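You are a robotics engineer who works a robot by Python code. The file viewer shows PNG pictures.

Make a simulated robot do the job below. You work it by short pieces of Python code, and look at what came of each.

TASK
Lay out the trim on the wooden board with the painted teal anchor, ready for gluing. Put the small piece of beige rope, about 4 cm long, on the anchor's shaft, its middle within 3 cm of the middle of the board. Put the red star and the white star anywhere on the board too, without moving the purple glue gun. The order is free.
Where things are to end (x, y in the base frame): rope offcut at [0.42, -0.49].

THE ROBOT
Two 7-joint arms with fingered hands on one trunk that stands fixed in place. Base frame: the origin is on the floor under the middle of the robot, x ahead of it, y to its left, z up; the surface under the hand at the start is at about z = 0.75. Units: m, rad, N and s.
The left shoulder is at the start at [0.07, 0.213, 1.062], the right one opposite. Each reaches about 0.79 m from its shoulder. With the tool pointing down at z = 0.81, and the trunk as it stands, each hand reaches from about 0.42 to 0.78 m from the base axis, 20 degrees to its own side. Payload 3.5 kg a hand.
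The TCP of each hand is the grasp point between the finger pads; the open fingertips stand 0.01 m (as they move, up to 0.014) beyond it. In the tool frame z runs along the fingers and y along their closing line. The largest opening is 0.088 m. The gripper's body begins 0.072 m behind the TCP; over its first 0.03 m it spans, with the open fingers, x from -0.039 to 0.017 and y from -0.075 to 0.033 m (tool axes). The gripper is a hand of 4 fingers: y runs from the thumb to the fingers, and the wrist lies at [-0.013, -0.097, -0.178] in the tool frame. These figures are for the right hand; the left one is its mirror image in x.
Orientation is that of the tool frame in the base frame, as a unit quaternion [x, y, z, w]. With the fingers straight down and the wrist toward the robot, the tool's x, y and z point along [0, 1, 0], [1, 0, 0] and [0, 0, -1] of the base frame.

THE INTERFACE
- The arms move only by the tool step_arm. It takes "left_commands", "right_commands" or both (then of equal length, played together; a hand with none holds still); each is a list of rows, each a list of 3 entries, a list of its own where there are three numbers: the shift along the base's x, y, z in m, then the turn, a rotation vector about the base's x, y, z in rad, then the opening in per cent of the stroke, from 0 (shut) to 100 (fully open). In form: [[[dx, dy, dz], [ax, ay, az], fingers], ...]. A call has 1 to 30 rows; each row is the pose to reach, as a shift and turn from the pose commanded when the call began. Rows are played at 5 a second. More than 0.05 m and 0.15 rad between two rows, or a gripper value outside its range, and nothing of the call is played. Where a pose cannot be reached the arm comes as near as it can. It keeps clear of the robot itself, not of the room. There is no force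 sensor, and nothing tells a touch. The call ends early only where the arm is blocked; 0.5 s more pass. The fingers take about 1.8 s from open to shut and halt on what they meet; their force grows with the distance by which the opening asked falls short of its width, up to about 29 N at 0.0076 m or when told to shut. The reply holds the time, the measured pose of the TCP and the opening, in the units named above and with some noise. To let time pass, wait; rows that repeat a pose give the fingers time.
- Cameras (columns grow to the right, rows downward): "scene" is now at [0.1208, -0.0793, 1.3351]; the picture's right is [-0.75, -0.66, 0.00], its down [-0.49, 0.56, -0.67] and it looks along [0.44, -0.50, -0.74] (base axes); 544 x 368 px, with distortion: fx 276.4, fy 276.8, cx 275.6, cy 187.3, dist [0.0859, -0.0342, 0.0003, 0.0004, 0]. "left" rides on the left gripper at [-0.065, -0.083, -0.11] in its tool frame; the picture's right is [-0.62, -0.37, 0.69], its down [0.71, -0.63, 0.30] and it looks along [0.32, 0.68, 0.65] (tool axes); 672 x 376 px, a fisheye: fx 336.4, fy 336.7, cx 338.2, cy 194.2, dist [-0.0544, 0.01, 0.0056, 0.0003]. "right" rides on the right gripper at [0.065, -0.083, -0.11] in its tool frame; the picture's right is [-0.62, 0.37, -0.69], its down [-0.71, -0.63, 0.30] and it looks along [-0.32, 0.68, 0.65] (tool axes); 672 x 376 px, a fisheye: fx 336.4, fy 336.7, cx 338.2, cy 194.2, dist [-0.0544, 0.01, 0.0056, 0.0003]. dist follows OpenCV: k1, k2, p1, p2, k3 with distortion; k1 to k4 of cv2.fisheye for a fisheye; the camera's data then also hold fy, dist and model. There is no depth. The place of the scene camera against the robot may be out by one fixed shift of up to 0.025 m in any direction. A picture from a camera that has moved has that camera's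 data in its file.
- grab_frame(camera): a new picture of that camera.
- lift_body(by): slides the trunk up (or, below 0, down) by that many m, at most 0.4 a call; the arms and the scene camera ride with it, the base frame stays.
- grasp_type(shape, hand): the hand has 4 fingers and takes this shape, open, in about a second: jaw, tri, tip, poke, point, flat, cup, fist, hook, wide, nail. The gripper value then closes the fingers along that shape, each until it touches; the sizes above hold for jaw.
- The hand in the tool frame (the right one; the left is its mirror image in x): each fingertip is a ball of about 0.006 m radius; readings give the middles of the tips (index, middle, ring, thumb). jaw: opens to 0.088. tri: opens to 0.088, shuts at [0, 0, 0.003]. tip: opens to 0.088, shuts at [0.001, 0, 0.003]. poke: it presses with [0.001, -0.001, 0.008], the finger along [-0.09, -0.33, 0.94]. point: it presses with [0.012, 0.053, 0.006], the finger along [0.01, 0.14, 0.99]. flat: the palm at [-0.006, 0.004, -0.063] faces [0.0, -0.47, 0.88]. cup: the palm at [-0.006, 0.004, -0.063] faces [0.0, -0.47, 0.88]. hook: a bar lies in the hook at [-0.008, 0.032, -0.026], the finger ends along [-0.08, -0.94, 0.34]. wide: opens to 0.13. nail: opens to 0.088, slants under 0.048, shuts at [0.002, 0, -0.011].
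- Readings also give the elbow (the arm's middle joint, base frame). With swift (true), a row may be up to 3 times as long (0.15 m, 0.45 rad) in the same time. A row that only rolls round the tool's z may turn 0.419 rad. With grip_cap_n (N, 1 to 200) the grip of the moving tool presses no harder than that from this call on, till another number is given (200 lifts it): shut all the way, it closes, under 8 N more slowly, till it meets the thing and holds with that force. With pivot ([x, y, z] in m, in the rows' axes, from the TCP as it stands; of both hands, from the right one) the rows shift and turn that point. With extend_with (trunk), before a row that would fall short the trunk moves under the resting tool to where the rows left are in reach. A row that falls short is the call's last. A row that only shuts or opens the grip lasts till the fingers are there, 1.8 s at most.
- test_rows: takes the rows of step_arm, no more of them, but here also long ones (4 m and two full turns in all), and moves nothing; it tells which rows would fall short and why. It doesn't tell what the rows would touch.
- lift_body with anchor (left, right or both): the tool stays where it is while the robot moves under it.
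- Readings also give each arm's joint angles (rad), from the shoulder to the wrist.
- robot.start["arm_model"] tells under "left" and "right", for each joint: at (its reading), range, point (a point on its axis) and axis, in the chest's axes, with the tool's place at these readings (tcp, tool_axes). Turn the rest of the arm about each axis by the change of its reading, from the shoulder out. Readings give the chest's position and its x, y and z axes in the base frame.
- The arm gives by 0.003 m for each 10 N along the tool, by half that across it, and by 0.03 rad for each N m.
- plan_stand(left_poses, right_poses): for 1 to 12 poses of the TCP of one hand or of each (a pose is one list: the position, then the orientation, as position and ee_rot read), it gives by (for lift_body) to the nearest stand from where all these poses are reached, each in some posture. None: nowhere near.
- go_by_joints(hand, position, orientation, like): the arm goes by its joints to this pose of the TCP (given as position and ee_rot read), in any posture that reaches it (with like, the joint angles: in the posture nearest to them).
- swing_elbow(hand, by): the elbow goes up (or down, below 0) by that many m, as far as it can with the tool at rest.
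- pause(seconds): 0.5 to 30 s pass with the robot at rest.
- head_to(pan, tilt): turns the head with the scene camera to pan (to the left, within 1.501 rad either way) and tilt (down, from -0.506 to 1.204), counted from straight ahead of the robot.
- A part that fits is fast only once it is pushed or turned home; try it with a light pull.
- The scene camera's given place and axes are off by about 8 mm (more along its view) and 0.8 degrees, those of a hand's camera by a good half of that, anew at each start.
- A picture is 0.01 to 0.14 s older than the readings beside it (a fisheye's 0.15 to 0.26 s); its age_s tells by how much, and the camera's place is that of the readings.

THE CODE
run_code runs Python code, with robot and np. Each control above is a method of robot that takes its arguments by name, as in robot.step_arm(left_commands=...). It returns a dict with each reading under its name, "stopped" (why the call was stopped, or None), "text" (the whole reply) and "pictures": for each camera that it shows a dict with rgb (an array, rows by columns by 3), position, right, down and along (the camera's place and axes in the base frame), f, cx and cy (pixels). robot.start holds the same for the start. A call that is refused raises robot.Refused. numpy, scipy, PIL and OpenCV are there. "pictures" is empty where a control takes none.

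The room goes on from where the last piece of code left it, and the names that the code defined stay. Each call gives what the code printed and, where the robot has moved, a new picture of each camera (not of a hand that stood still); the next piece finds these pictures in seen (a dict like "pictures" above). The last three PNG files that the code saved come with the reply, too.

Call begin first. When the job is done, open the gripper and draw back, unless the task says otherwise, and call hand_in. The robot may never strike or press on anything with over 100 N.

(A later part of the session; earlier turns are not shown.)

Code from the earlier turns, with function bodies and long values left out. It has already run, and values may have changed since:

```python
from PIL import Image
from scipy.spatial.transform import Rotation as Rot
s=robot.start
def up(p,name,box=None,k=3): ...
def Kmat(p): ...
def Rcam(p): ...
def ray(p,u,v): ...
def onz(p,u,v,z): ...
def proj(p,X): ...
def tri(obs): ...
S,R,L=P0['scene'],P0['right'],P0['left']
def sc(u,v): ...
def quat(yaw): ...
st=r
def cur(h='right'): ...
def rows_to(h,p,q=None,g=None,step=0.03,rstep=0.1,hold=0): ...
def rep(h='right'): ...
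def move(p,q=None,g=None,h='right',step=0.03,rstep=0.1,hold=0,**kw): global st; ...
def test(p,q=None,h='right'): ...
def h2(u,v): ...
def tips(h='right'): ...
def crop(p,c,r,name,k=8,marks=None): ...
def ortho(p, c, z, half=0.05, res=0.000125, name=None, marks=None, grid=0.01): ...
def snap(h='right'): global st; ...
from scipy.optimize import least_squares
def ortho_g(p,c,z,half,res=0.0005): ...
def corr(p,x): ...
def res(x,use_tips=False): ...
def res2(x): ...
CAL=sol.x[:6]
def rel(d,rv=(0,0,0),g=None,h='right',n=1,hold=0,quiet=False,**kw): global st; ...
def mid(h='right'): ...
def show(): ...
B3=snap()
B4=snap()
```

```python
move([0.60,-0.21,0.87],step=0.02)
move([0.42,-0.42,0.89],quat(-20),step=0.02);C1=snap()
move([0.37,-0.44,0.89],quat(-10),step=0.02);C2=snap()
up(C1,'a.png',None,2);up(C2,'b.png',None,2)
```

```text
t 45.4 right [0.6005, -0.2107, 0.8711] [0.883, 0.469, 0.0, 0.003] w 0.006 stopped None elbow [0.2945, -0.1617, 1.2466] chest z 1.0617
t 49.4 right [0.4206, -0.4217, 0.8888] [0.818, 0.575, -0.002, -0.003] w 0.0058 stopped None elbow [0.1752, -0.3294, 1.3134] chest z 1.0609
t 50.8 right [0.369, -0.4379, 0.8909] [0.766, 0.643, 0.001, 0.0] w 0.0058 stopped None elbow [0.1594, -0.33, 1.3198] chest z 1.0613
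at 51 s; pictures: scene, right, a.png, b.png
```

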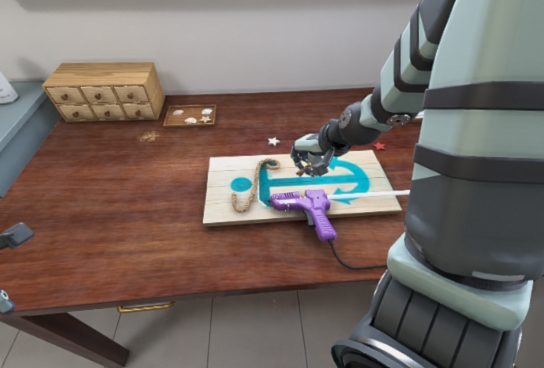

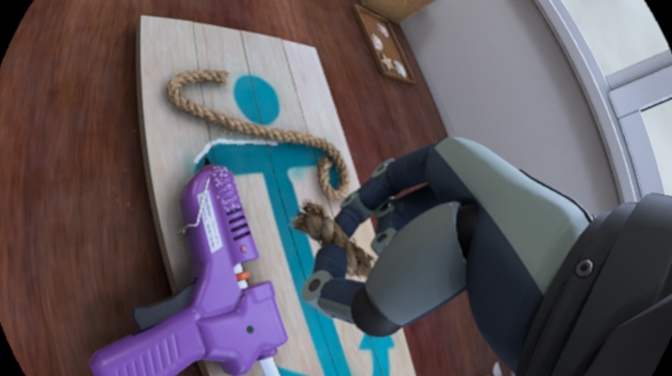

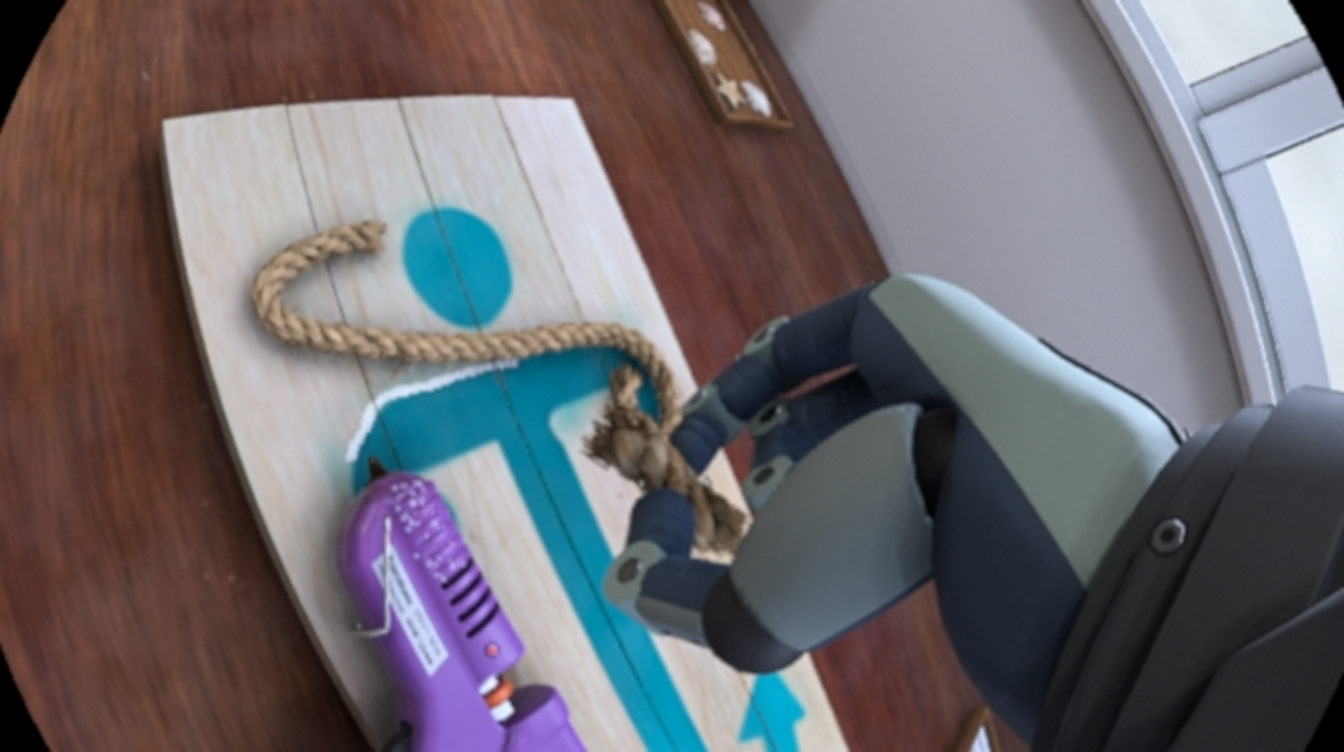

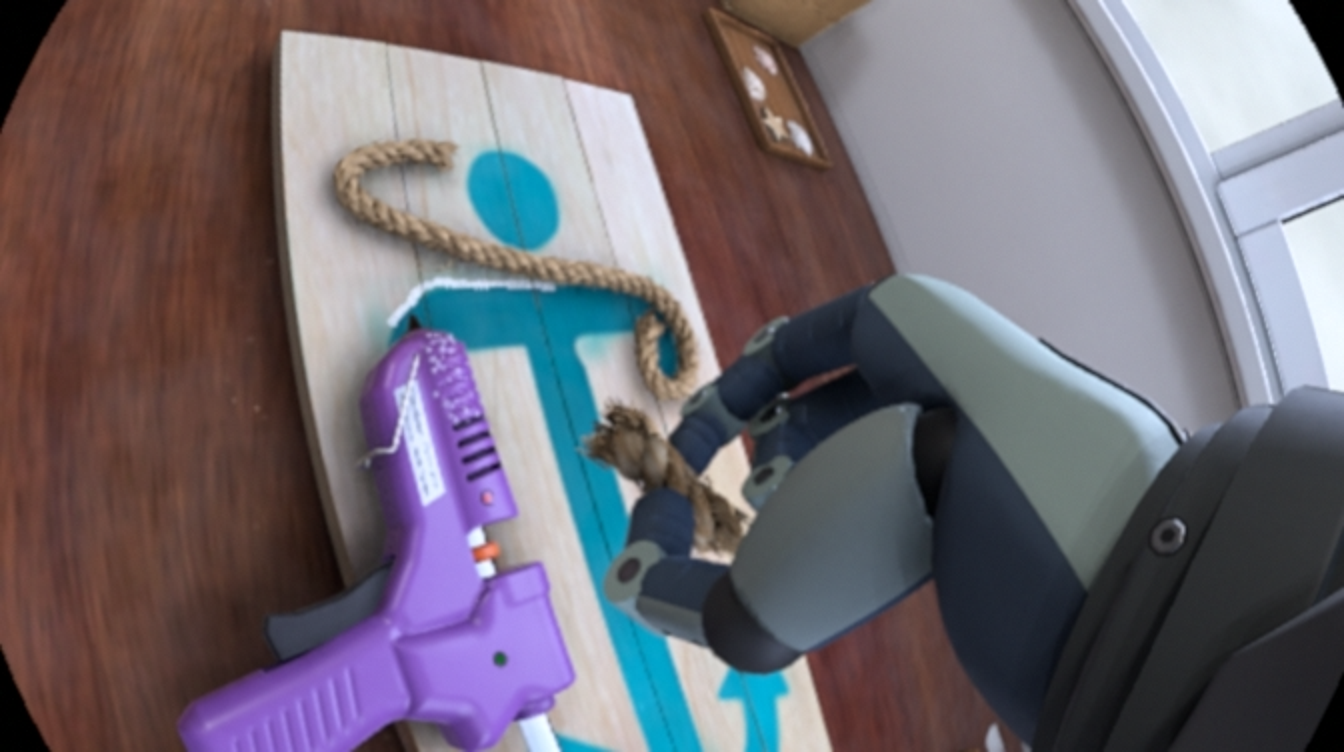

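```python
c1,c2,r0=corr(C1,CAL),corr(C2,CAL),corr(R,CAL)
def uvb(X): return np.array([(X[0]+X[1]+0.07)/2**.5,(X[0]-X[1]-0.919)/2**.5,X[2]])
for n,o in [('led',[(c1,*h2(492,651)),(c2,*h2(487,498)),(r0,*h2(439,419))]),('screw',[(c2,*h2(501,659)),(r0,*h2(424,530))]),
 ('barrel corner',[(c1,*h2(524,651)),(c2,*h2(518,513)),(r0,*h2(461,441))]),('rear front corner',[(c1,*h2(556,688)),(c2,*h2(542,563)),(r0,*h2(471,477))]),('rear corner',[(c2,*h2(574,680)),(r0,*h2(479,566))]),
 ('nozzle',[(c1,*h2(373,457)),(c2,*h2(413,316)),(r0,*h2(413,296))])]:
    X,e=tri(o);print(n,X,e,uvb(X))
ortho(c2,(0.42,-0.49),0.77,half=0.1,res=0.00025,grid=0.02,name='a.png',marks=[(0.42,-0.49),(0.424,-0.494)]);
print(st['right_fingertips'])
```

```text
led [ 0.3835 -0.4321  0.8058] [0.0, 0.0006, 0.0006] [ 0.0151 -0.0731  0.8058]
screw [ 0.3355 -0.4599  0.8054] [0.0004, 0.0004] [-0.0384 -0.0874  0.8054]
barrel corner [ 0.3884 -0.4488  0.7979] [0.0005, 0.0007, 0.0008] [ 0.0068 -0.0578  0.7979]
rear front corner [ 0.3777 -0.4652  0.7976] [0.0001, 0.0006, 0.0005] [-0.0124 -0.0539  0.7976]
rear corner [ 0.3423 -0.4935  0.801 ] [0.0009, 0.0009] [-0.0574 -0.0588  0.801 ]
nozzle [ 0.4355 -0.3785  0.786 ] [0.0002, 0.0004, 0.0002] [ 0.0898 -0.0742  0.786 ]
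[[0.0039, 0.0063, -0.0096], [-0.0076, -0.0022, -0.0473], [-0.0212, -0.0043, -0.0546], [0.0024, -0.0107, -0.0124]]
at 51 s; pictures: a.png
```

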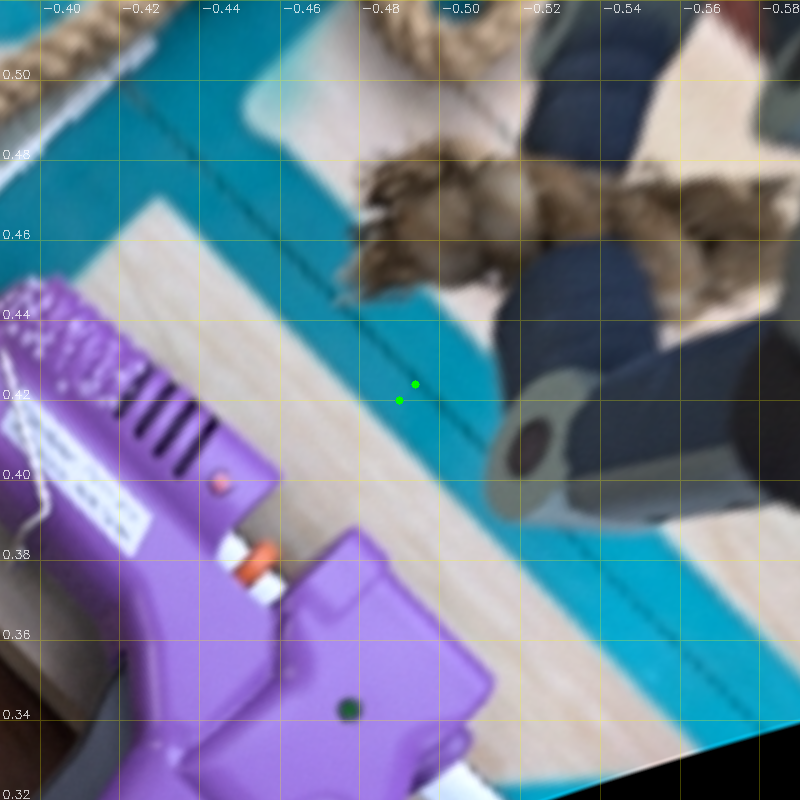

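```python
tgt=np.array([0.4235,-0.4945])
move([0.423,-0.495,0.85],quat(-45),step=0.02)
rel(np.r_[tgt-mid()[:2],0.805-st['right_position'][2]],n=5,hold=1);show()
rel(np.r_[tgt-mid()[:2],0.778-st['right_position'][2]],n=5,hold=1);show()
D1=snap();crop(corr(D1,CAL),(330,240),130,'a.png',k=4,marks=[[0.4235,-0.4945,0.77],tips()[0],tips()[3]])
```

```text
t 53.3 right [0.4246, -0.4958, 0.851] [0.923, 0.384, 0.001, 0.001] w 0.0051 stopped None elbow [0.2655, -0.2895, 1.2733] chest z 1.061
t 54.7 right [0.423, -0.499, 0.8022] [0.923, 0.384, 0.002, 0.002] w 0.005 stopped None elbow [0.2888, -0.3057, 1.24] chest z 1.061
tcp [0.423, -0.499, 0.8022] idx [ 0.4302 -0.5019  0.8127] thumb [ 0.4153 -0.4896  0.813 ] mid [ 0.4228 -0.4958  0.8129] w 0.005 rot [0.923, 0.384, 0.002, 0.002]
t 55.9 right [0.4226, -0.4974, 0.7805] [0.924, 0.383, 0.001, 0.001] w 0.005 stopped None elbow [0.2987, -0.3122, 1.225] chest z 1.061
tcp [0.4226, -0.4974, 0.7805] idx [ 0.4298 -0.5004  0.791 ] thumb [ 0.415  -0.488   0.7914] mid [ 0.4224 -0.4942  0.7912] w 0.005 rot [0.924, 0.383, 0.001, 0.001]
at 56 s; pictures: scene, right, a.png
```

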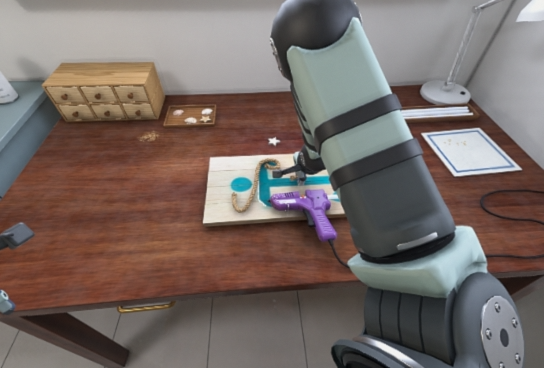

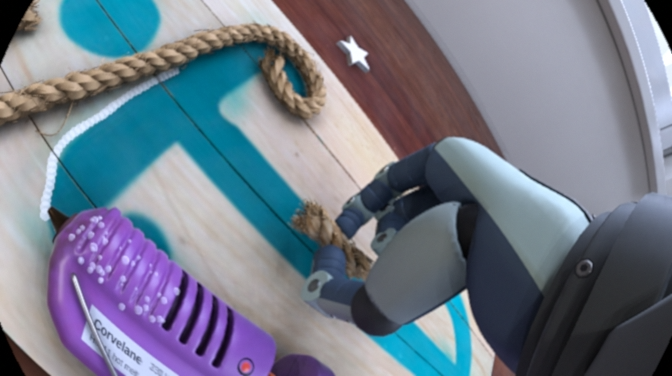

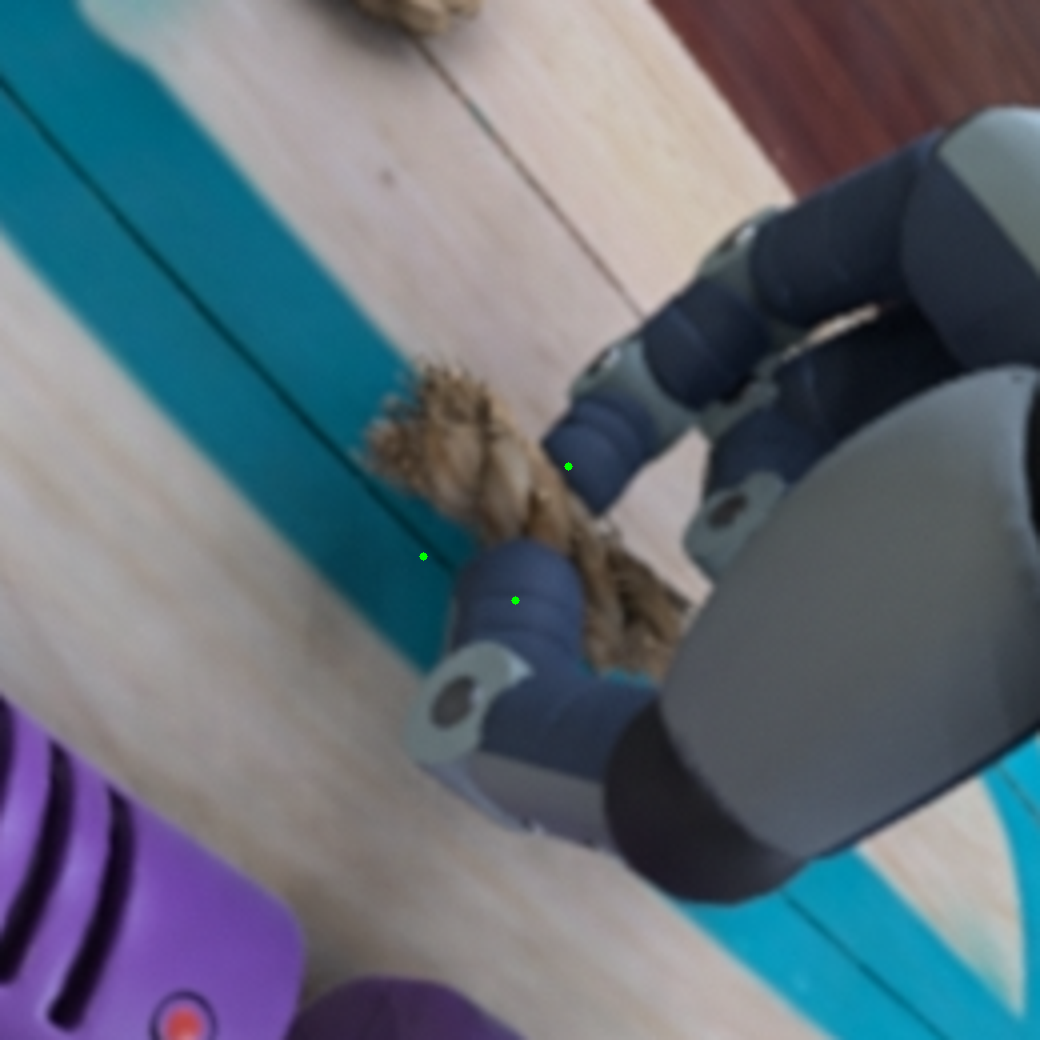

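```python
rel([0.001,-0.001,-0.009],n=3,hold=1);show()
def touch_down(step=0.0015,maxn=8,zmin=0.76):
    f0=np.array(st['right_fingertips']);z0=st['right_position'][2]
    for i in range(maxn):
        rel([0,0,-step],hold=1,quiet=True);f=np.array(st['right_fingertips'])
        dz=(f-f0)[[0,3],2];lag=st['right_position'][2]-(z0-step*(i+1))
        print(i,st['right_position'],'tip dz',dz,'lag %.4f'%lag,'tips z',tips()[[0,3],2],st['right_gripper_width'])
        if dz.min()<-0.0006 or lag>0.003 or tips()[[0,3],2].min()<zmin: break
touch_down(zmin=0.773)
```

```text
t 57.3 right [0.4249, -0.4978, 0.7714] [0.923, 0.385, 0.001, 0.001] w 0.005 stopped None elbow [0.3055, -0.3167, 1.2163] chest z 1.061
tcp [0.4249, -0.4978, 0.7714] idx [ 0.4321 -0.5007  0.7819] thumb [ 0.4173 -0.4884  0.7823] mid [ 0.4247 -0.4946  0.7821] w 0.005 rot [0.923, 0.385, 0.001, 0.001]
0 [0.4242, -0.4978, 0.7693] tip dz [0. 0.] lag -0.0006 tips z [0.7798 0.7802] 0.005
1 [0.4237, -0.4973, 0.7687] tip dz [0. 0.] lag 0.0003 tips z [0.7792 0.7796] 0.005
2 [0.4238, -0.4983, 0.7661] tip dz [ 0.     -0.0015] lag -0.0008 tips z [0.7766 0.7784] 0.0055
at 59 s; pictures: scene, right
```

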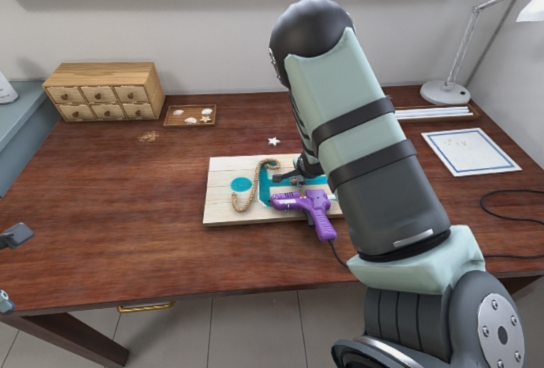

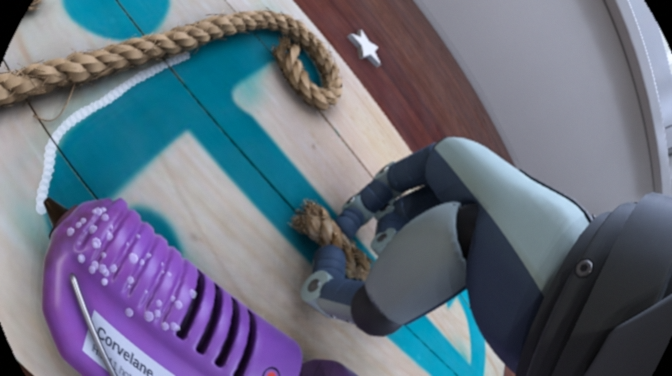

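```python
rel([0,0,0.0005],g=14,hold=2);show()
rel([0,0,0],g=21,hold=1);rel([0,0,0],g=28,hold=2);show()
D2=snap()
rel([0,0,0.03],n=6);rel([0,0,0.06],n=3,hold=1);D3=snap()
Image.fromarray(np.hstack([ortho(corr(a,CAL),(0.42,-0.49),0.776,half=0.06,res=0.0002,marks=[(0.42,-0.49)]) for a in (D2,D3)])).save('a.png')
```

```text
t 60.2 right [0.424, -0.4978, 0.7661] [0.923, 0.384, 0.002, 0.001] w 0.0112 stopped None elbow [0.3054, -0.3181, 1.2132] chest z 1.061
tcp [0.424, -0.4978, 0.7661] idx [ 0.4334 -0.503   0.777 ] thumb [ 0.4155 -0.4866  0.7774] mid [ 0.4245 -0.4948  0.7772] w 0.0112 rot [0.923, 0.384, 0.002, 0.001]
t 61.4 right [0.424, -0.4979, 0.7662] [0.923, 0.384, 0.002, 0.001] w 0.0187 stopped None elbow [0.3054, -0.3181, 1.2132] chest z 1.061
t 62.4 right [0.4238, -0.4978, 0.7666] [0.923, 0.384, 0.002, 0.001] w 0.0252 stopped None elbow [0.3054, -0.3181, 1.2132] chest z 1.0611
tcp [0.4238, -0.4978, 0.7666] idx [ 0.4374 -0.5089  0.7763] thumb [ 0.4103 -0.4843  0.7789] mid [ 0.4239 -0.4966  0.7776] w 0.0252 rot [0.923, 0.384, 0.002, 0.001]
t 64.5 right [0.4237, -0.4981, 0.7967] [0.923, 0.384, 0.002, 0.001] w 0.0242 stopped None elbow [0.291, -0.3097, 1.2331] chest z 1.061
t 65.7 right [0.4226, -0.4991, 0.8566] [0.924, 0.384, 0.001, 0.001] w 0.0239 stopped None elbow [0.2611, -0.2863, 1.2777] chest z 1.061
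at 66 s; pictures: scene, right, a.png
```

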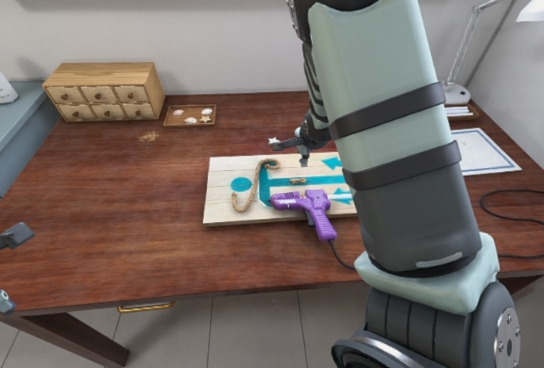

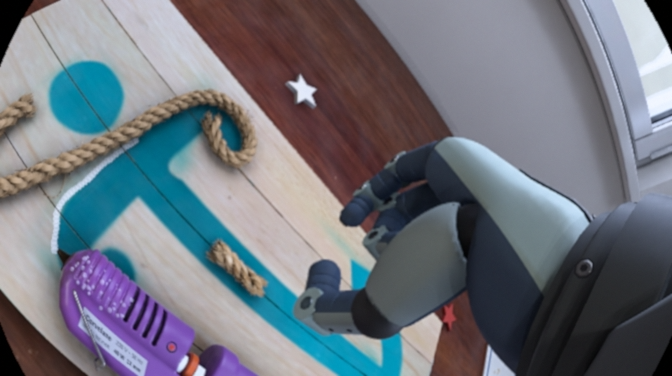

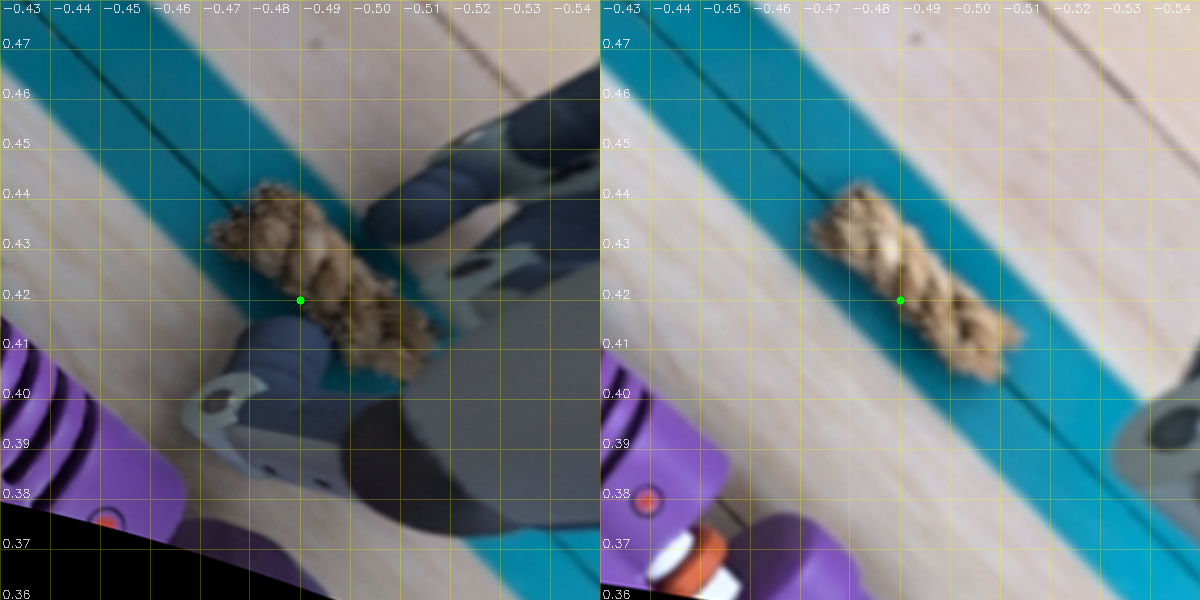

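```python
AM=s['arm_model']['right']
def fk(q):
    Rm=np.eye(3);t=np.zeros(3)
    for i in range(7):
        a=np.array(AM['axis'][i]);a=a/np.linalg.norm(a);p=np.array(AM['point'][i]);Ri=Rot.from_rotvec(a*(q[i]-AM['at'][i])).as_matrix()
        t=t+Rm@(p-Ri@p);Rm=Rm@Ri
    return Rm@np.array(AM['tcp'])+t,Rm@np.array(AM['tool_axes']).T
p,Rm=fk(st['right_joint angles']);print(p+st['chest position'],st['right_position'])
lo,hi=np.array(AM['range']).T
def ik(p,q,cz,q0=None,marg=0.03):
    q0=np.clip(st['right_joint angles'] if q0 is None else q0,lo+marg+1e-3,hi-marg-1e-3)
    c=np.array([0.0031,-0.0022,cz])
    def f(x):
        pp,Rm=fk(x);return np.r_[pp+c-p,0.2*(Rot.from_matrix(Rm)*q.inv()).as_rotvec(),1e-4*(x-q0)]
    so=least_squares(f,q0,bounds=(lo+marg,hi-marg));return so.x,np.linalg.norm(so.fun[:3]),np.linalg.norm(so.fun[3:6])/0.2
def lean(yaw,ax=0,ay=0): return quat(yaw)*Rot.from_euler('xy',[ax,ay],degrees=True)
print(lean(-40,-10).apply([0,0,1]))
for cz in (1.0,0.96,0.92,0.88):
    for yaw in (-55,-45,-35,-25):
        x,e,er=ik(np.array([0.607,-0.599,0.746]),quat(yaw),cz);print(cz,yaw,x.round(2),round(e,4),round(np.degrees(er),1))
for ax in (-3,-6,-9,-12,-16):
    print(ax,[robot.plan_stand(right_poses=[[0.607,-0.599,0.746]+list(lean(y,ax).as_quat())])['text'] for y in (-55,-45,-35,-25)])
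```

```text
[ 0.4208 -0.4975  0.8594] [0.4226, -0.4991, 0.8566]
[ 0.133  -0.1116 -0.9848]
1.0 -55 [ 1.8   0.46 -0.45  0.73 -0.05 -0.48  0.55] 0.0 0.0
1.0 -45 [ 1.83  0.5  -0.45  0.75 -0.15 -0.41  0.4 ] 0.0 0.0
1.0 -35 [ 1.83  0.56 -0.42  0.72 -0.26 -0.39  0.25] 0.0 0.0
1.0 -25 [ 1.8   0.64 -0.34  0.64 -0.35 -0.44  0.07] 0.0 0.0
0.96 -55 [ 1.91  0.44 -0.49  0.78 -0.05 -0.52  0.52] 0.0 0.0
0.96 -45 [ 1.93  0.49 -0.49  0.8  -0.15 -0.46  0.38] 0.0 0.0
0.96 -35 [ 1.94  0.55 -0.47  0.77 -0.26 -0.44  0.23] 0.0 0.0
0.96 -25 [ 1.92  0.63 -0.4   0.7  -0.35 -0.48  0.06] 0.0 0.0
0.92 -55 [ 1.99  0.43 -0.52  0.8  -0.05 -0.58  0.5 ] 0.0 0.0
0.92 -45 [ 2.02  0.48 -0.52  0.82 -0.15 -0.52  0.36] 0.0 0.0
0.92 -35 [ 2.03  0.54 -0.5   0.79 -0.26 -0.51  0.22] 0.0 0.0
0.92 -25 [ 2.02  0.61 -0.43  0.72 -0.34 -0.55  0.05] 0.0 0.0
0.88 -55 [ 2.06  0.42 -0.55  0.78 -0.05 -0.66  0.48] 0.0 0.0
0.88 -45 [ 2.09  0.47 -0.54  0.8  -0.16 -0.6   0.35] 0.0 0.0
0.88 -35 [ 2.11  0.53 -0.51  0.77 -0.25 -0.59  0.19] 0.0 0.0
0.88 -25 [ 2.09  0.61 -0.43  0.7  -0.32 -0.63  0.02] 0.0 0.0
-3 ['by: -0.1', 'by: -0.1', 'by: -0.1', 'by: -0.1']
-6 ['by: -0.1', 'by: -0.1', 'by: -0.1', 'by: -0.1']
-9 ['by: -0.1', 'by: -0.1', 'by: -0.1', 'by: -0.1']
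-12 ['by: -0.1', 'by: -0.1', 'by: -0.1', 'by: -0.1']
-16 ['by: -0.1', 'by: -0.1', 'by: -0.1', 'by: -0.1']
at 66 s; pictures: scene
```

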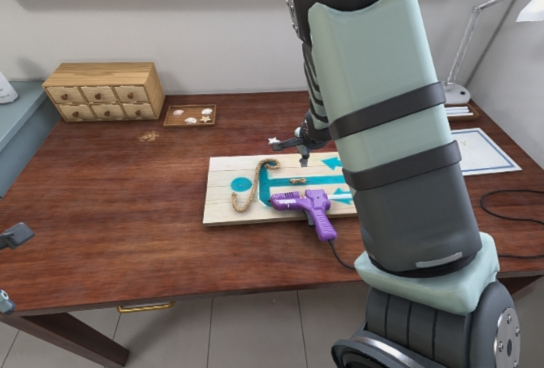

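```python
a=onz(S,0,315,0.75);b=onz(S,385,280,0.75);d=(b-a)[:2];d/=np.linalg.norm(d);print(a,b,'edge dist',abs(a[0]*d[1]-a[1]*d[0]))
move([0.47,-0.50,0.98],quat(-50),g=50)
move([0.50,0.10,1.03],None,h='left')
st=robot.lift_body(by=-0.1);print(st['text'])
```

```text
[0.6491 0.1278 0.75  ] [ 0.1123 -0.4277  0.75  ] edge dist 0.3779601264357494
t 67.6 right [0.4708, -0.4983, 0.9814] [0.941, 0.338, -0.001, -0.001] w 0.0441 stopped None elbow [0.2299, -0.241, 1.3088] chest z 1.0607
t 68.7 left [0.501, 0.0993, 1.0315] [0.707, 0.707, 0.0, -0.001] w 0.0877 stopped None elbow [0.2136, 0.2879, 1.308] chest z 1.0606
time: 70.5
left_position: [0.4994, 0.1, 0.9319]
left_ee_rot: [0.707, 0.707, 0.0, -0.001]
left_gripper_width: 0.0877
left_shape: jaw
left_fingertips: [[-0.0052, 0.0486, 0.0021], [0.0092, 0.0509, 0.0032], [0.0225, 0.0505, 0.0], [-0.0001, -0.0506, 0.0001]]
left_joint angles: [2.672, 0.325, 0.881, 1.915, 0.937, -0.237, -0.058]
left_elbow: [0.2146, 0.2865, 1.2102]
right_position: [0.47, -0.4977, 0.8811]
right_ee_rot: [0.94, 0.34, -0.001, -0.001]
right_gripper_width: 0.0441
right_shape: nail
right_fingertips: [[0.0012, 0.0276, -0.0114], [-0.0065, -0.0027, -0.0398], [-0.0206, -0.0057, -0.0469], [0.0017, -0.0286, -0.0108]]
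right_joint angles: [2.635, 0.028, -0.759, 1.826, -0.159, -0.271, 0.377]
right_elbow: [0.2315, -0.2393, 1.2124]
trunk travel left (down, up): [-0.525, 0.315]
chest position: [0.0031, -0.0007, 0.965]
chest axes: [[1.0, 0.0, -0.0024], [0.0, 1.0, 0.0007], [0.0024, -0.0007, 1.0]]
head pan, tilt: [-0.852, 0.838]
at 70 s; pictures: scene, right, left
```

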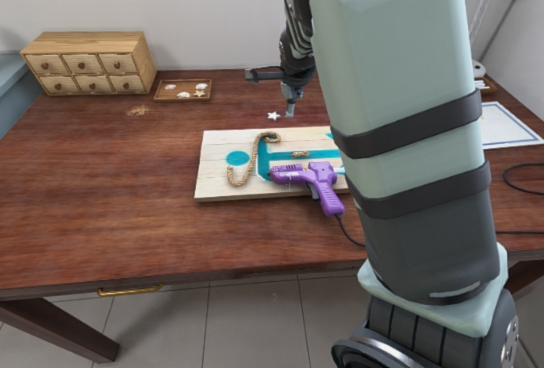

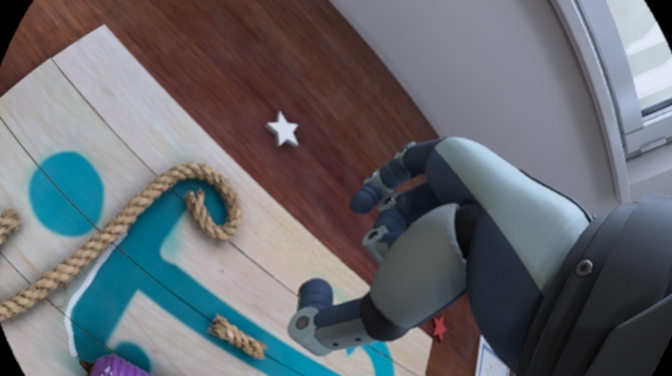

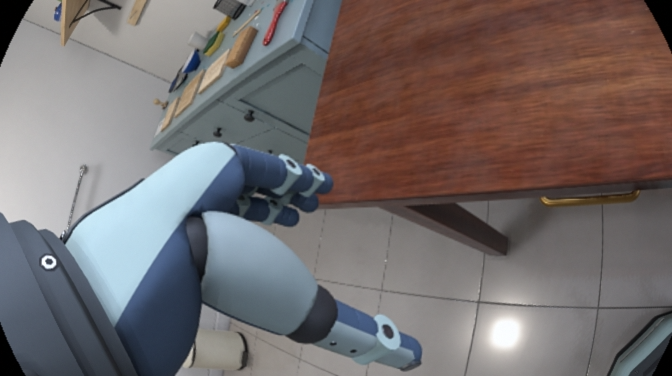

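```python
test([0.609,-0.597,0.746],lean(-50,-2))
move([0.609,-0.597,0.81],lean(-50,-2),g=42,step=0.02);E1=snap();show()
rel([0,0,-0.03],n=4,hold=1);E2=snap();show()
Image.fromarray(np.hstack([ortho(corr(a,CAL),(0.607,-0.599),0.7555,half=0.04,res=0.000125,marks=[tips()[0],tips()[3]]) for a in (E1,E2)])).save('a.png')
```

```text
every row is in reach
right fingertips at the last pose, as now bent (base frame): [[0.629, -0.618, 0.757], [0.602, -0.599, 0.785], [0.589, -0.605, 0.792], [0.592, -0.574, 0.755]]
t 73.0 right [0.6099, -0.5997, 0.8105] [0.939, 0.343, 0.004, 0.016] w 0.0375 stopped None elbow [0.3123, -0.3457, 1.0705] chest z 0.9647
tcp [0.6099, -0.5997, 0.8105] idx [ 0.6259 -0.6168  0.8222] thumb [ 0.5941 -0.5801  0.8204] mid [ 0.61   -0.5985  0.8213] w 0.0375 rot [0.939, 0.343, 0.004, 0.016]
t 74.8 right [0.6102, -0.5974, 0.7805] [0.939, 0.343, 0.005, 0.015] w 0.0375 stopped None elbow [0.3191, -0.3445, 1.0552] chest z 0.9647
tcp [0.6102, -0.5974, 0.7805] idx [ 0.6262 -0.6145  0.7921] thumb [ 0.5944 -0.5779  0.7904] mid [ 0.6103 -0.5962  0.7913] w 0.0375 rot [0.939, 0.343, 0.005, 0.015]
at 75 s; pictures: scene, right, a.png
```

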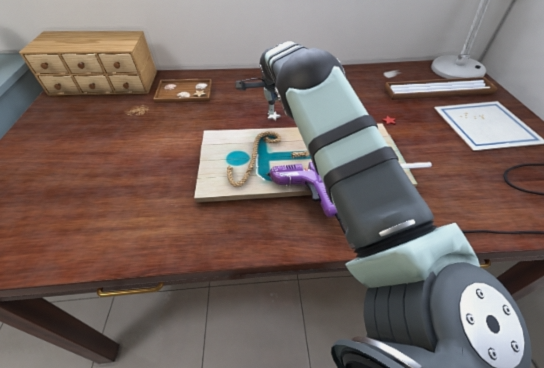

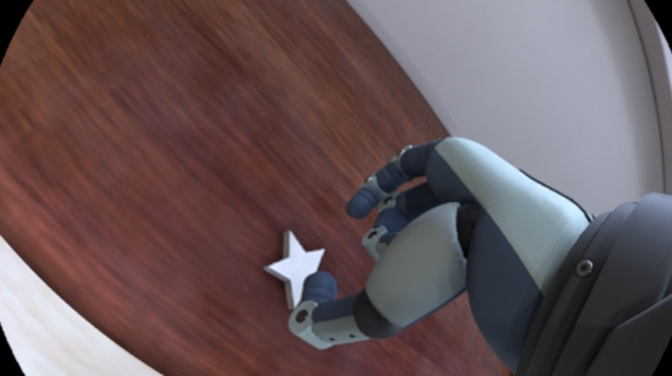

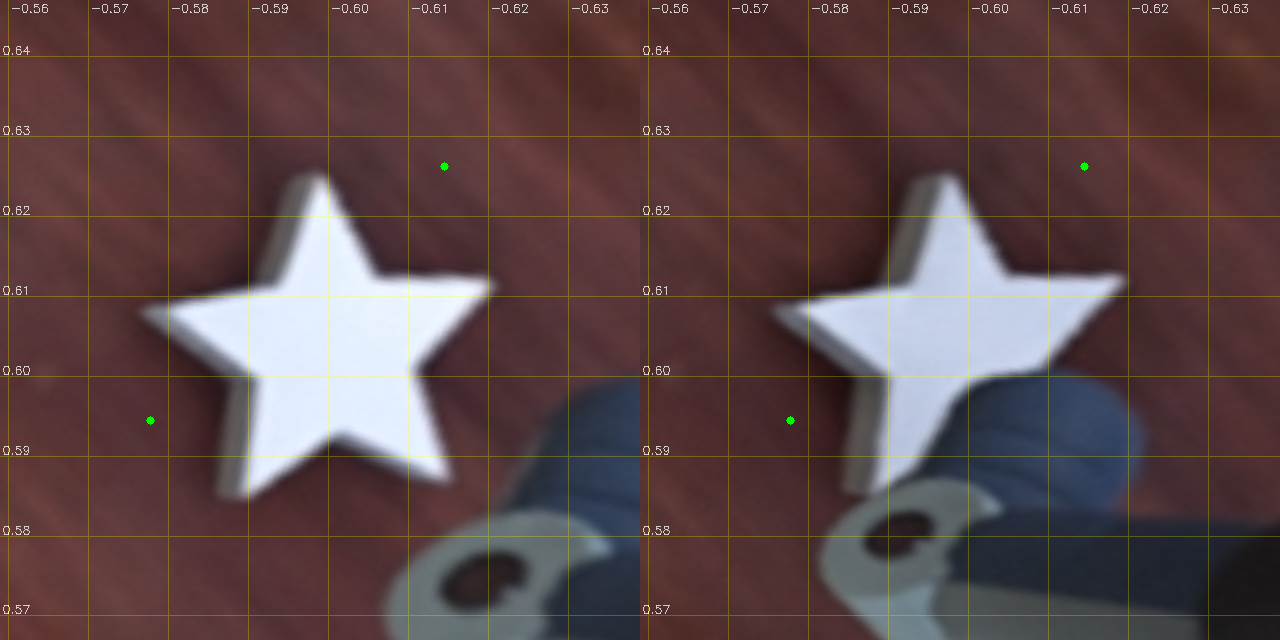

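```python
tgt=np.array([0.6072,-0.5962])
rel(np.r_[tgt-mid()[:2],-0.018],(lean(-50,-1)*cur()[1].inv()).as_rotvec(),n=4,hold=1);show()
rel(np.r_[tgt-mid()[:2],0.751-st['right_position'][2]],n=3,hold=1);show()
E3=snap()
ortho(corr(E3,CAL),(0.607,-0.599),0.7555,half=0.04,res=0.000125,marks=[tips()[0],tips()[3]],name='a.png');
```

```text
t 76.5 right [0.6069, -0.5982, 0.7606] [0.939, 0.343, 0.002, 0.011] w 0.0375 stopped None elbow [0.3212, -0.3467, 1.0436] chest z 0.9647
tcp [0.6069, -0.5982, 0.7606] idx [ 0.623  -0.6154  0.772 ] thumb [ 0.5912 -0.5787  0.7707] mid [ 0.6071 -0.5971  0.7714] w 0.0375 rot [0.939, 0.343, 0.002, 0.011]
t 77.4 right [0.6075, -0.5966, 0.752] [0.939, 0.343, 0.002, 0.011] w 0.0375 stopped None elbow [0.321, -0.3491, 1.0398] chest z 0.9647
tcp [0.6075, -0.5966, 0.752] idx [ 0.6236 -0.6138  0.7634] thumb [ 0.5918 -0.5771  0.7621] mid [ 0.6077 -0.5955  0.7628] w 0.0375 rot [0.939, 0.343, 0.002, 0.011]
at 78 s; pictures: scene, right, a.png
```

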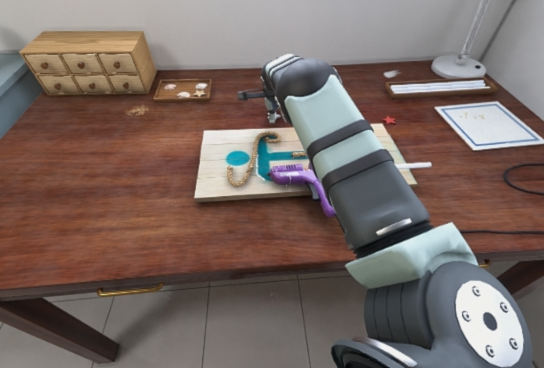

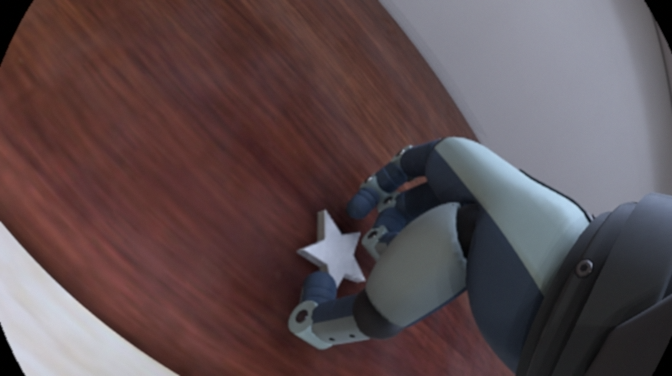

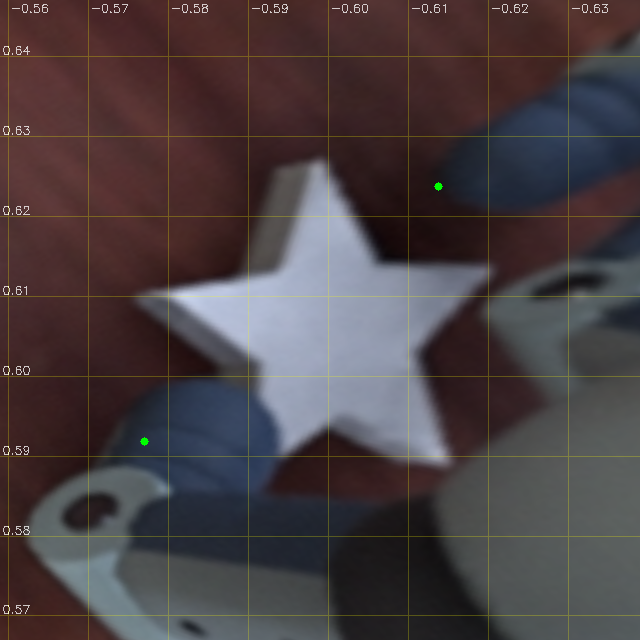

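```python
rel([0.001,-0.001,-0.003],hold=1);show()
touch_down(step=0.0012,maxn=5,zmin=0.7545);show()
```

```text
t 78.8 right [0.607, -0.5974, 0.7482] [0.939, 0.343, 0.002, 0.011] w 0.0375 stopped None elbow [0.3217, -0.3514, 1.0377] chest z 0.9647
tcp [0.607, -0.5974, 0.7482] idx [ 0.6231 -0.6146  0.7596] thumb [ 0.5913 -0.5779  0.7583] mid [ 0.6072 -0.5963  0.759 ] w 0.0375 rot [0.939, 0.343, 0.002, 0.011]
0 [0.6087, -0.5977, 0.7474] tip dz [0. 0.] lag 0.0004 tips z [0.7588 0.7575] 0.0375
1 [0.6085, -0.5974, 0.7469] tip dz [0. 0.] lag 0.0011 tips z [0.7583 0.757 ] 0.0375
2 [0.6094, -0.5978, 0.7454] tip dz [0. 0.] lag 0.0008 tips z [0.7568 0.7555] 0.0375
3 [0.6077, -0.5979, 0.7457] tip dz [ 0.     -0.0014] lag 0.0023 tips z [0.7571 0.7572] 0.0376
tcp [0.6077, -0.5979, 0.7457] idx [ 0.6238 -0.6151  0.7571] thumb [ 0.5919 -0.5777  0.7572] mid [ 0.6079 -0.5964  0.7572] w 0.0376 rot [0.939, 0.343, 0.002, 0.011]
at 81 s; pictures: scene, right
```

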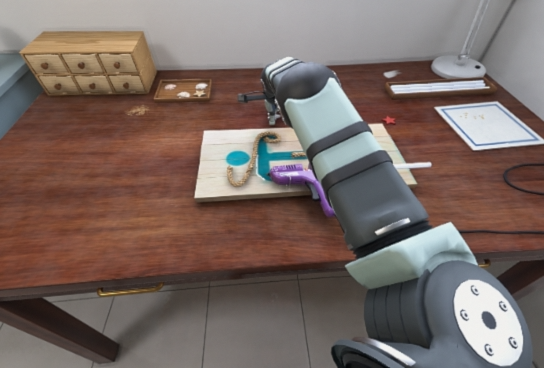

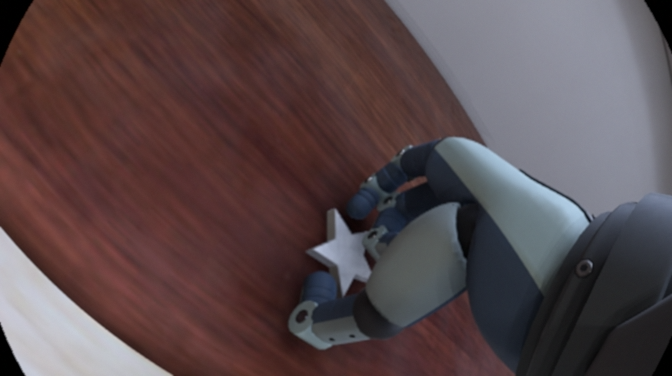

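```python
rel([0,0,0],g=0,grip_cap_n=5);show()
rel([0,0,0],g=0,hold=3);show()
E4=snap()
rel([0,0,0.024],n=4,hold=1);show()
E5=snap()
crop(corr(E4,CAL),(330,240),90,'a.png',k=4);crop(corr(E5,CAL),(330,240),90,'b.png',k=4)
```

```text
t 81.5 right [0.6074, -0.5979, 0.7453] [0.939, 0.343, 0.002, 0.011] w 0.0283 stopped None elbow [0.3226, -0.349, 1.0339] chest z 0.9647
tcp [0.6074, -0.5979, 0.7453] idx [ 0.6201 -0.6101  0.7567] thumb [ 0.5952 -0.5823  0.7563] mid [ 0.6077 -0.5962  0.7565] w 0.0283 rot [0.939, 0.343, 0.002, 0.011]
t 82.9 right [0.6076, -0.5978, 0.7458] [0.939, 0.344, 0.003, 0.011] w 0.0158 stopped None elbow [0.3226, -0.349, 1.0339] chest z 0.9648
tcp [0.6076, -0.5978, 0.7458] idx [ 0.6179 -0.6057  0.7562] thumb [ 0.5987 -0.5841  0.7558] mid [ 0.6083 -0.5949  0.756 ] w 0.0158 rot [0.939, 0.344, 0.003, 0.011]
t 84.5 right [0.6082, -0.598, 0.7692] [0.939, 0.343, 0.002, 0.01] w 0.0151 stopped None elbow [0.32, -0.3477, 1.0474] chest z 0.9647
tcp [0.6082, -0.598, 0.7692] idx [ 0.6185 -0.6059  0.7795] thumb [ 0.5993 -0.5843  0.7793] mid [ 0.6089 -0.5951  0.7794] w 0.0151 rot [0.939, 0.343, 0.002, 0.01]
at 85 s; pictures: scene, right, a.png, b.png
```

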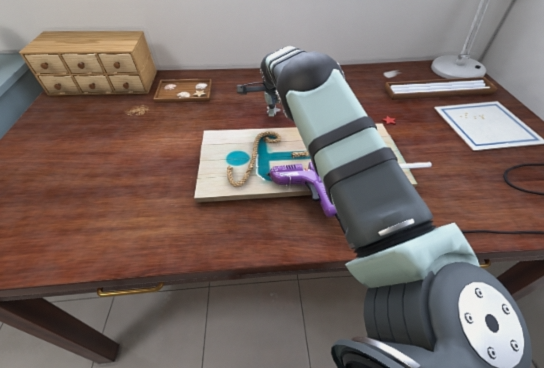

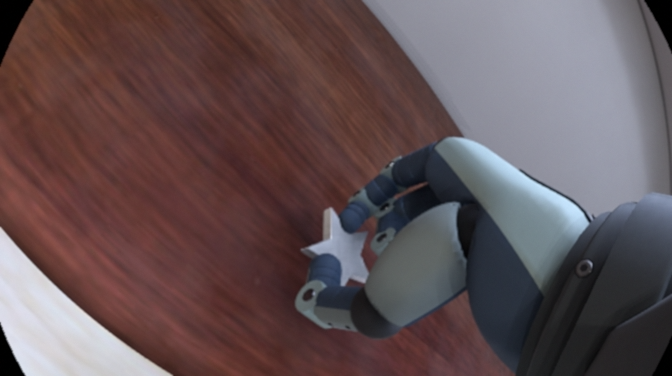

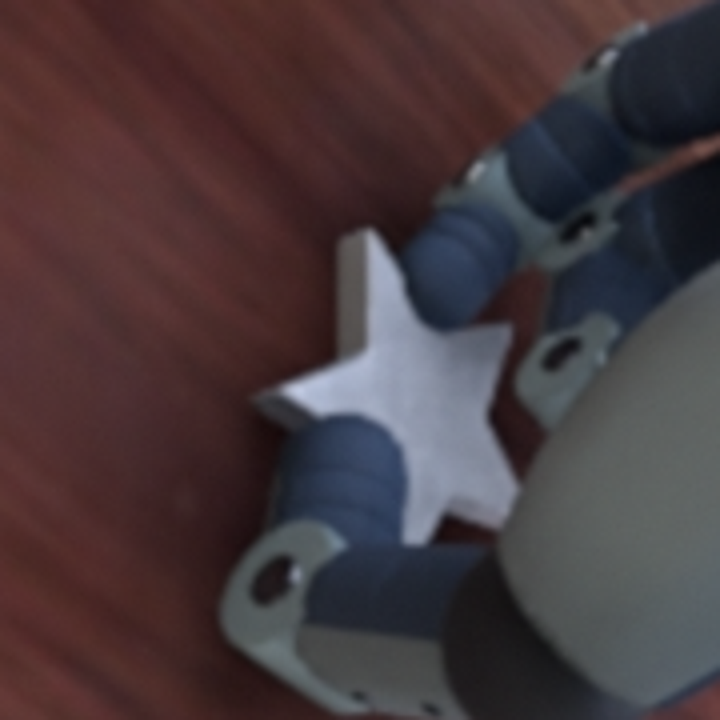

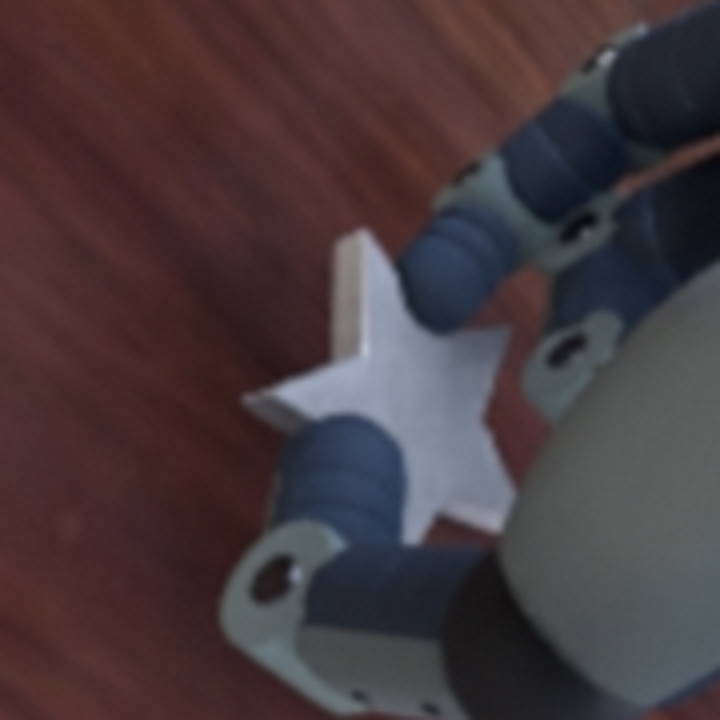

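```python
rel([0,0,0.04],n=5);
tgt=np.array([0.470,-0.552])
rel(np.r_[tgt-mid()[:2],0],n=12,hold=1);show()
rel(np.r_[tgt-mid()[:2],0.776-st['right_position'][2]],n=6,hold=1);show()
E6=snap()
```

```text
t 86.4 right [0.6078, -0.5978, 0.8081] [0.939, 0.343, 0.002, 0.01] w 0.0158 stopped None elbow [0.3122, -0.3448, 1.0686] chest z 0.9647
t 89.3 right [0.4679, -0.5548, 0.8081] [0.939, 0.343, 0.002, 0.01] w 0.0158 stopped None elbow [0.2614, -0.2959, 1.1702] chest z 0.9628
tcp [0.4679, -0.5548, 0.8081] idx [ 0.4782 -0.5627  0.8184] thumb [ 0.4581 -0.5414  0.8189] mid [ 0.4681 -0.5521  0.8187] w 0.0158 rot [0.939, 0.343, 0.002, 0.01]
t 90.9 right [0.4718, -0.5552, 0.7759] [0.939, 0.343, 0.002, 0.01] w 0.0158 stopped None elbow [0.2764, -0.3058, 1.1567] chest z 0.9628
tcp [0.4718, -0.5552, 0.7759] idx [ 0.4821 -0.5631  0.7862] thumb [ 0.462  -0.5418  0.7867] mid [ 0.472  -0.5525  0.7865] w 0.0158 rot [0.939, 0.343, 0.002, 0.01]
at 91 s; pictures: scene, right
```

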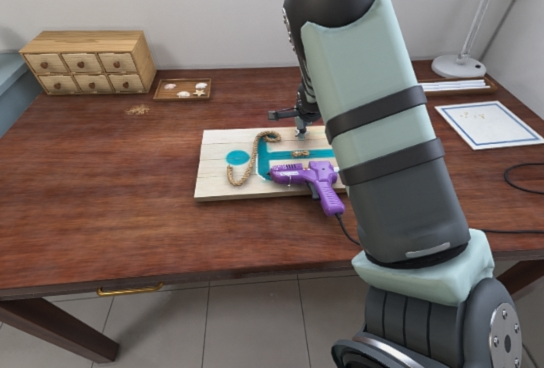

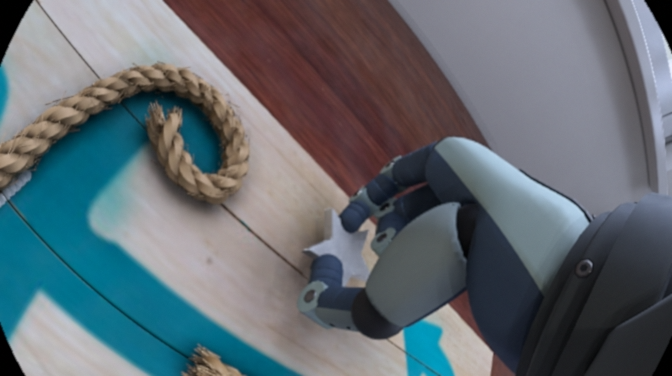

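```python
rel([-0.002,0.001,-0.005],n=2,hold=1);show()
touch_down(step=0.0012,maxn=6,zmin=0.7755);show()
rel([0,0,0.0005],g=24,hold=2);rel([0,0,0],g=36,hold=2);show()
rel([0,0,0.024],n=6);rel([0,0,0.07],n=3,hold=1);E7=snap()
```

```text
t 92.1 right [0.4697, -0.5533, 0.7703] [0.939, 0.343, 0.002, 0.01] w 0.0158 stopped None elbow [0.2763, -0.3083, 1.152] chest z 0.9628
tcp [0.4697, -0.5533, 0.7703] idx [ 0.48   -0.5612  0.7806] thumb [ 0.4599 -0.5399  0.7811] mid [ 0.4699 -0.5506  0.7809] w 0.0158 rot [0.939, 0.343, 0.002, 0.01]
0 [0.4701, -0.5541, 0.7689] tip dz [0. 0.] lag -0.0002 tips z [0.7792 0.7797] 0.0158
1 [0.47, -0.5528, 0.7687] tip dz [0. 0.] lag 0.0008 tips z [0.779  0.7795] 0.0158
2 [0.4699, -0.5525, 0.7684] tip dz [0. 0.] lag 0.0017 tips z [0.7787 0.7792] 0.0158
3 [0.47, -0.5524, 0.7653] tip dz [ 0.     -0.0009] lag -0.0002 tips z [0.7756 0.777 ] 0.0162
tcp [0.47, -0.5524, 0.7653] idx [ 0.4803 -0.5603  0.7756] thumb [ 0.4604 -0.5397  0.777 ] mid [ 0.4703 -0.55    0.7763] w 0.0162 rot [0.939, 0.343, 0.002, 0.01]
t 96.4 right [0.4702, -0.5522, 0.7649] [0.939, 0.343, 0.002, 0.01] w 0.0225 stopped None elbow [0.277, -0.3035, 1.1496] chest z 0.9628
t 97.7 right [0.4701, -0.5521, 0.7648] [0.939, 0.343, 0.002, 0.01] w 0.0308 stopped None elbow [0.277, -0.3035, 1.1496] chest z 0.9628
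tcp [0.4701, -0.5521, 0.7648] idx [ 0.484  -0.5648  0.7765] thumb [ 0.4575 -0.5366  0.7763] mid [ 0.4708 -0.5507  0.7764] w 0.0308 rot [0.939, 0.343, 0.002, 0.01]
t 99.3 right [0.4704, -0.5544, 0.7906] [0.939, 0.343, 0.002, 0.01] w 0.0317 stopped None elbow [0.2715, -0.3007, 1.1605] chest z 0.9628
t 100.3 right [0.4701, -0.554, 0.8583] [0.939, 0.343, 0.002, 0.01] w 0.0317 stopped None elbow [0.2447, -0.2836, 1.1933] chest z 0.9628
at 101 s; pictures: scene, right
```

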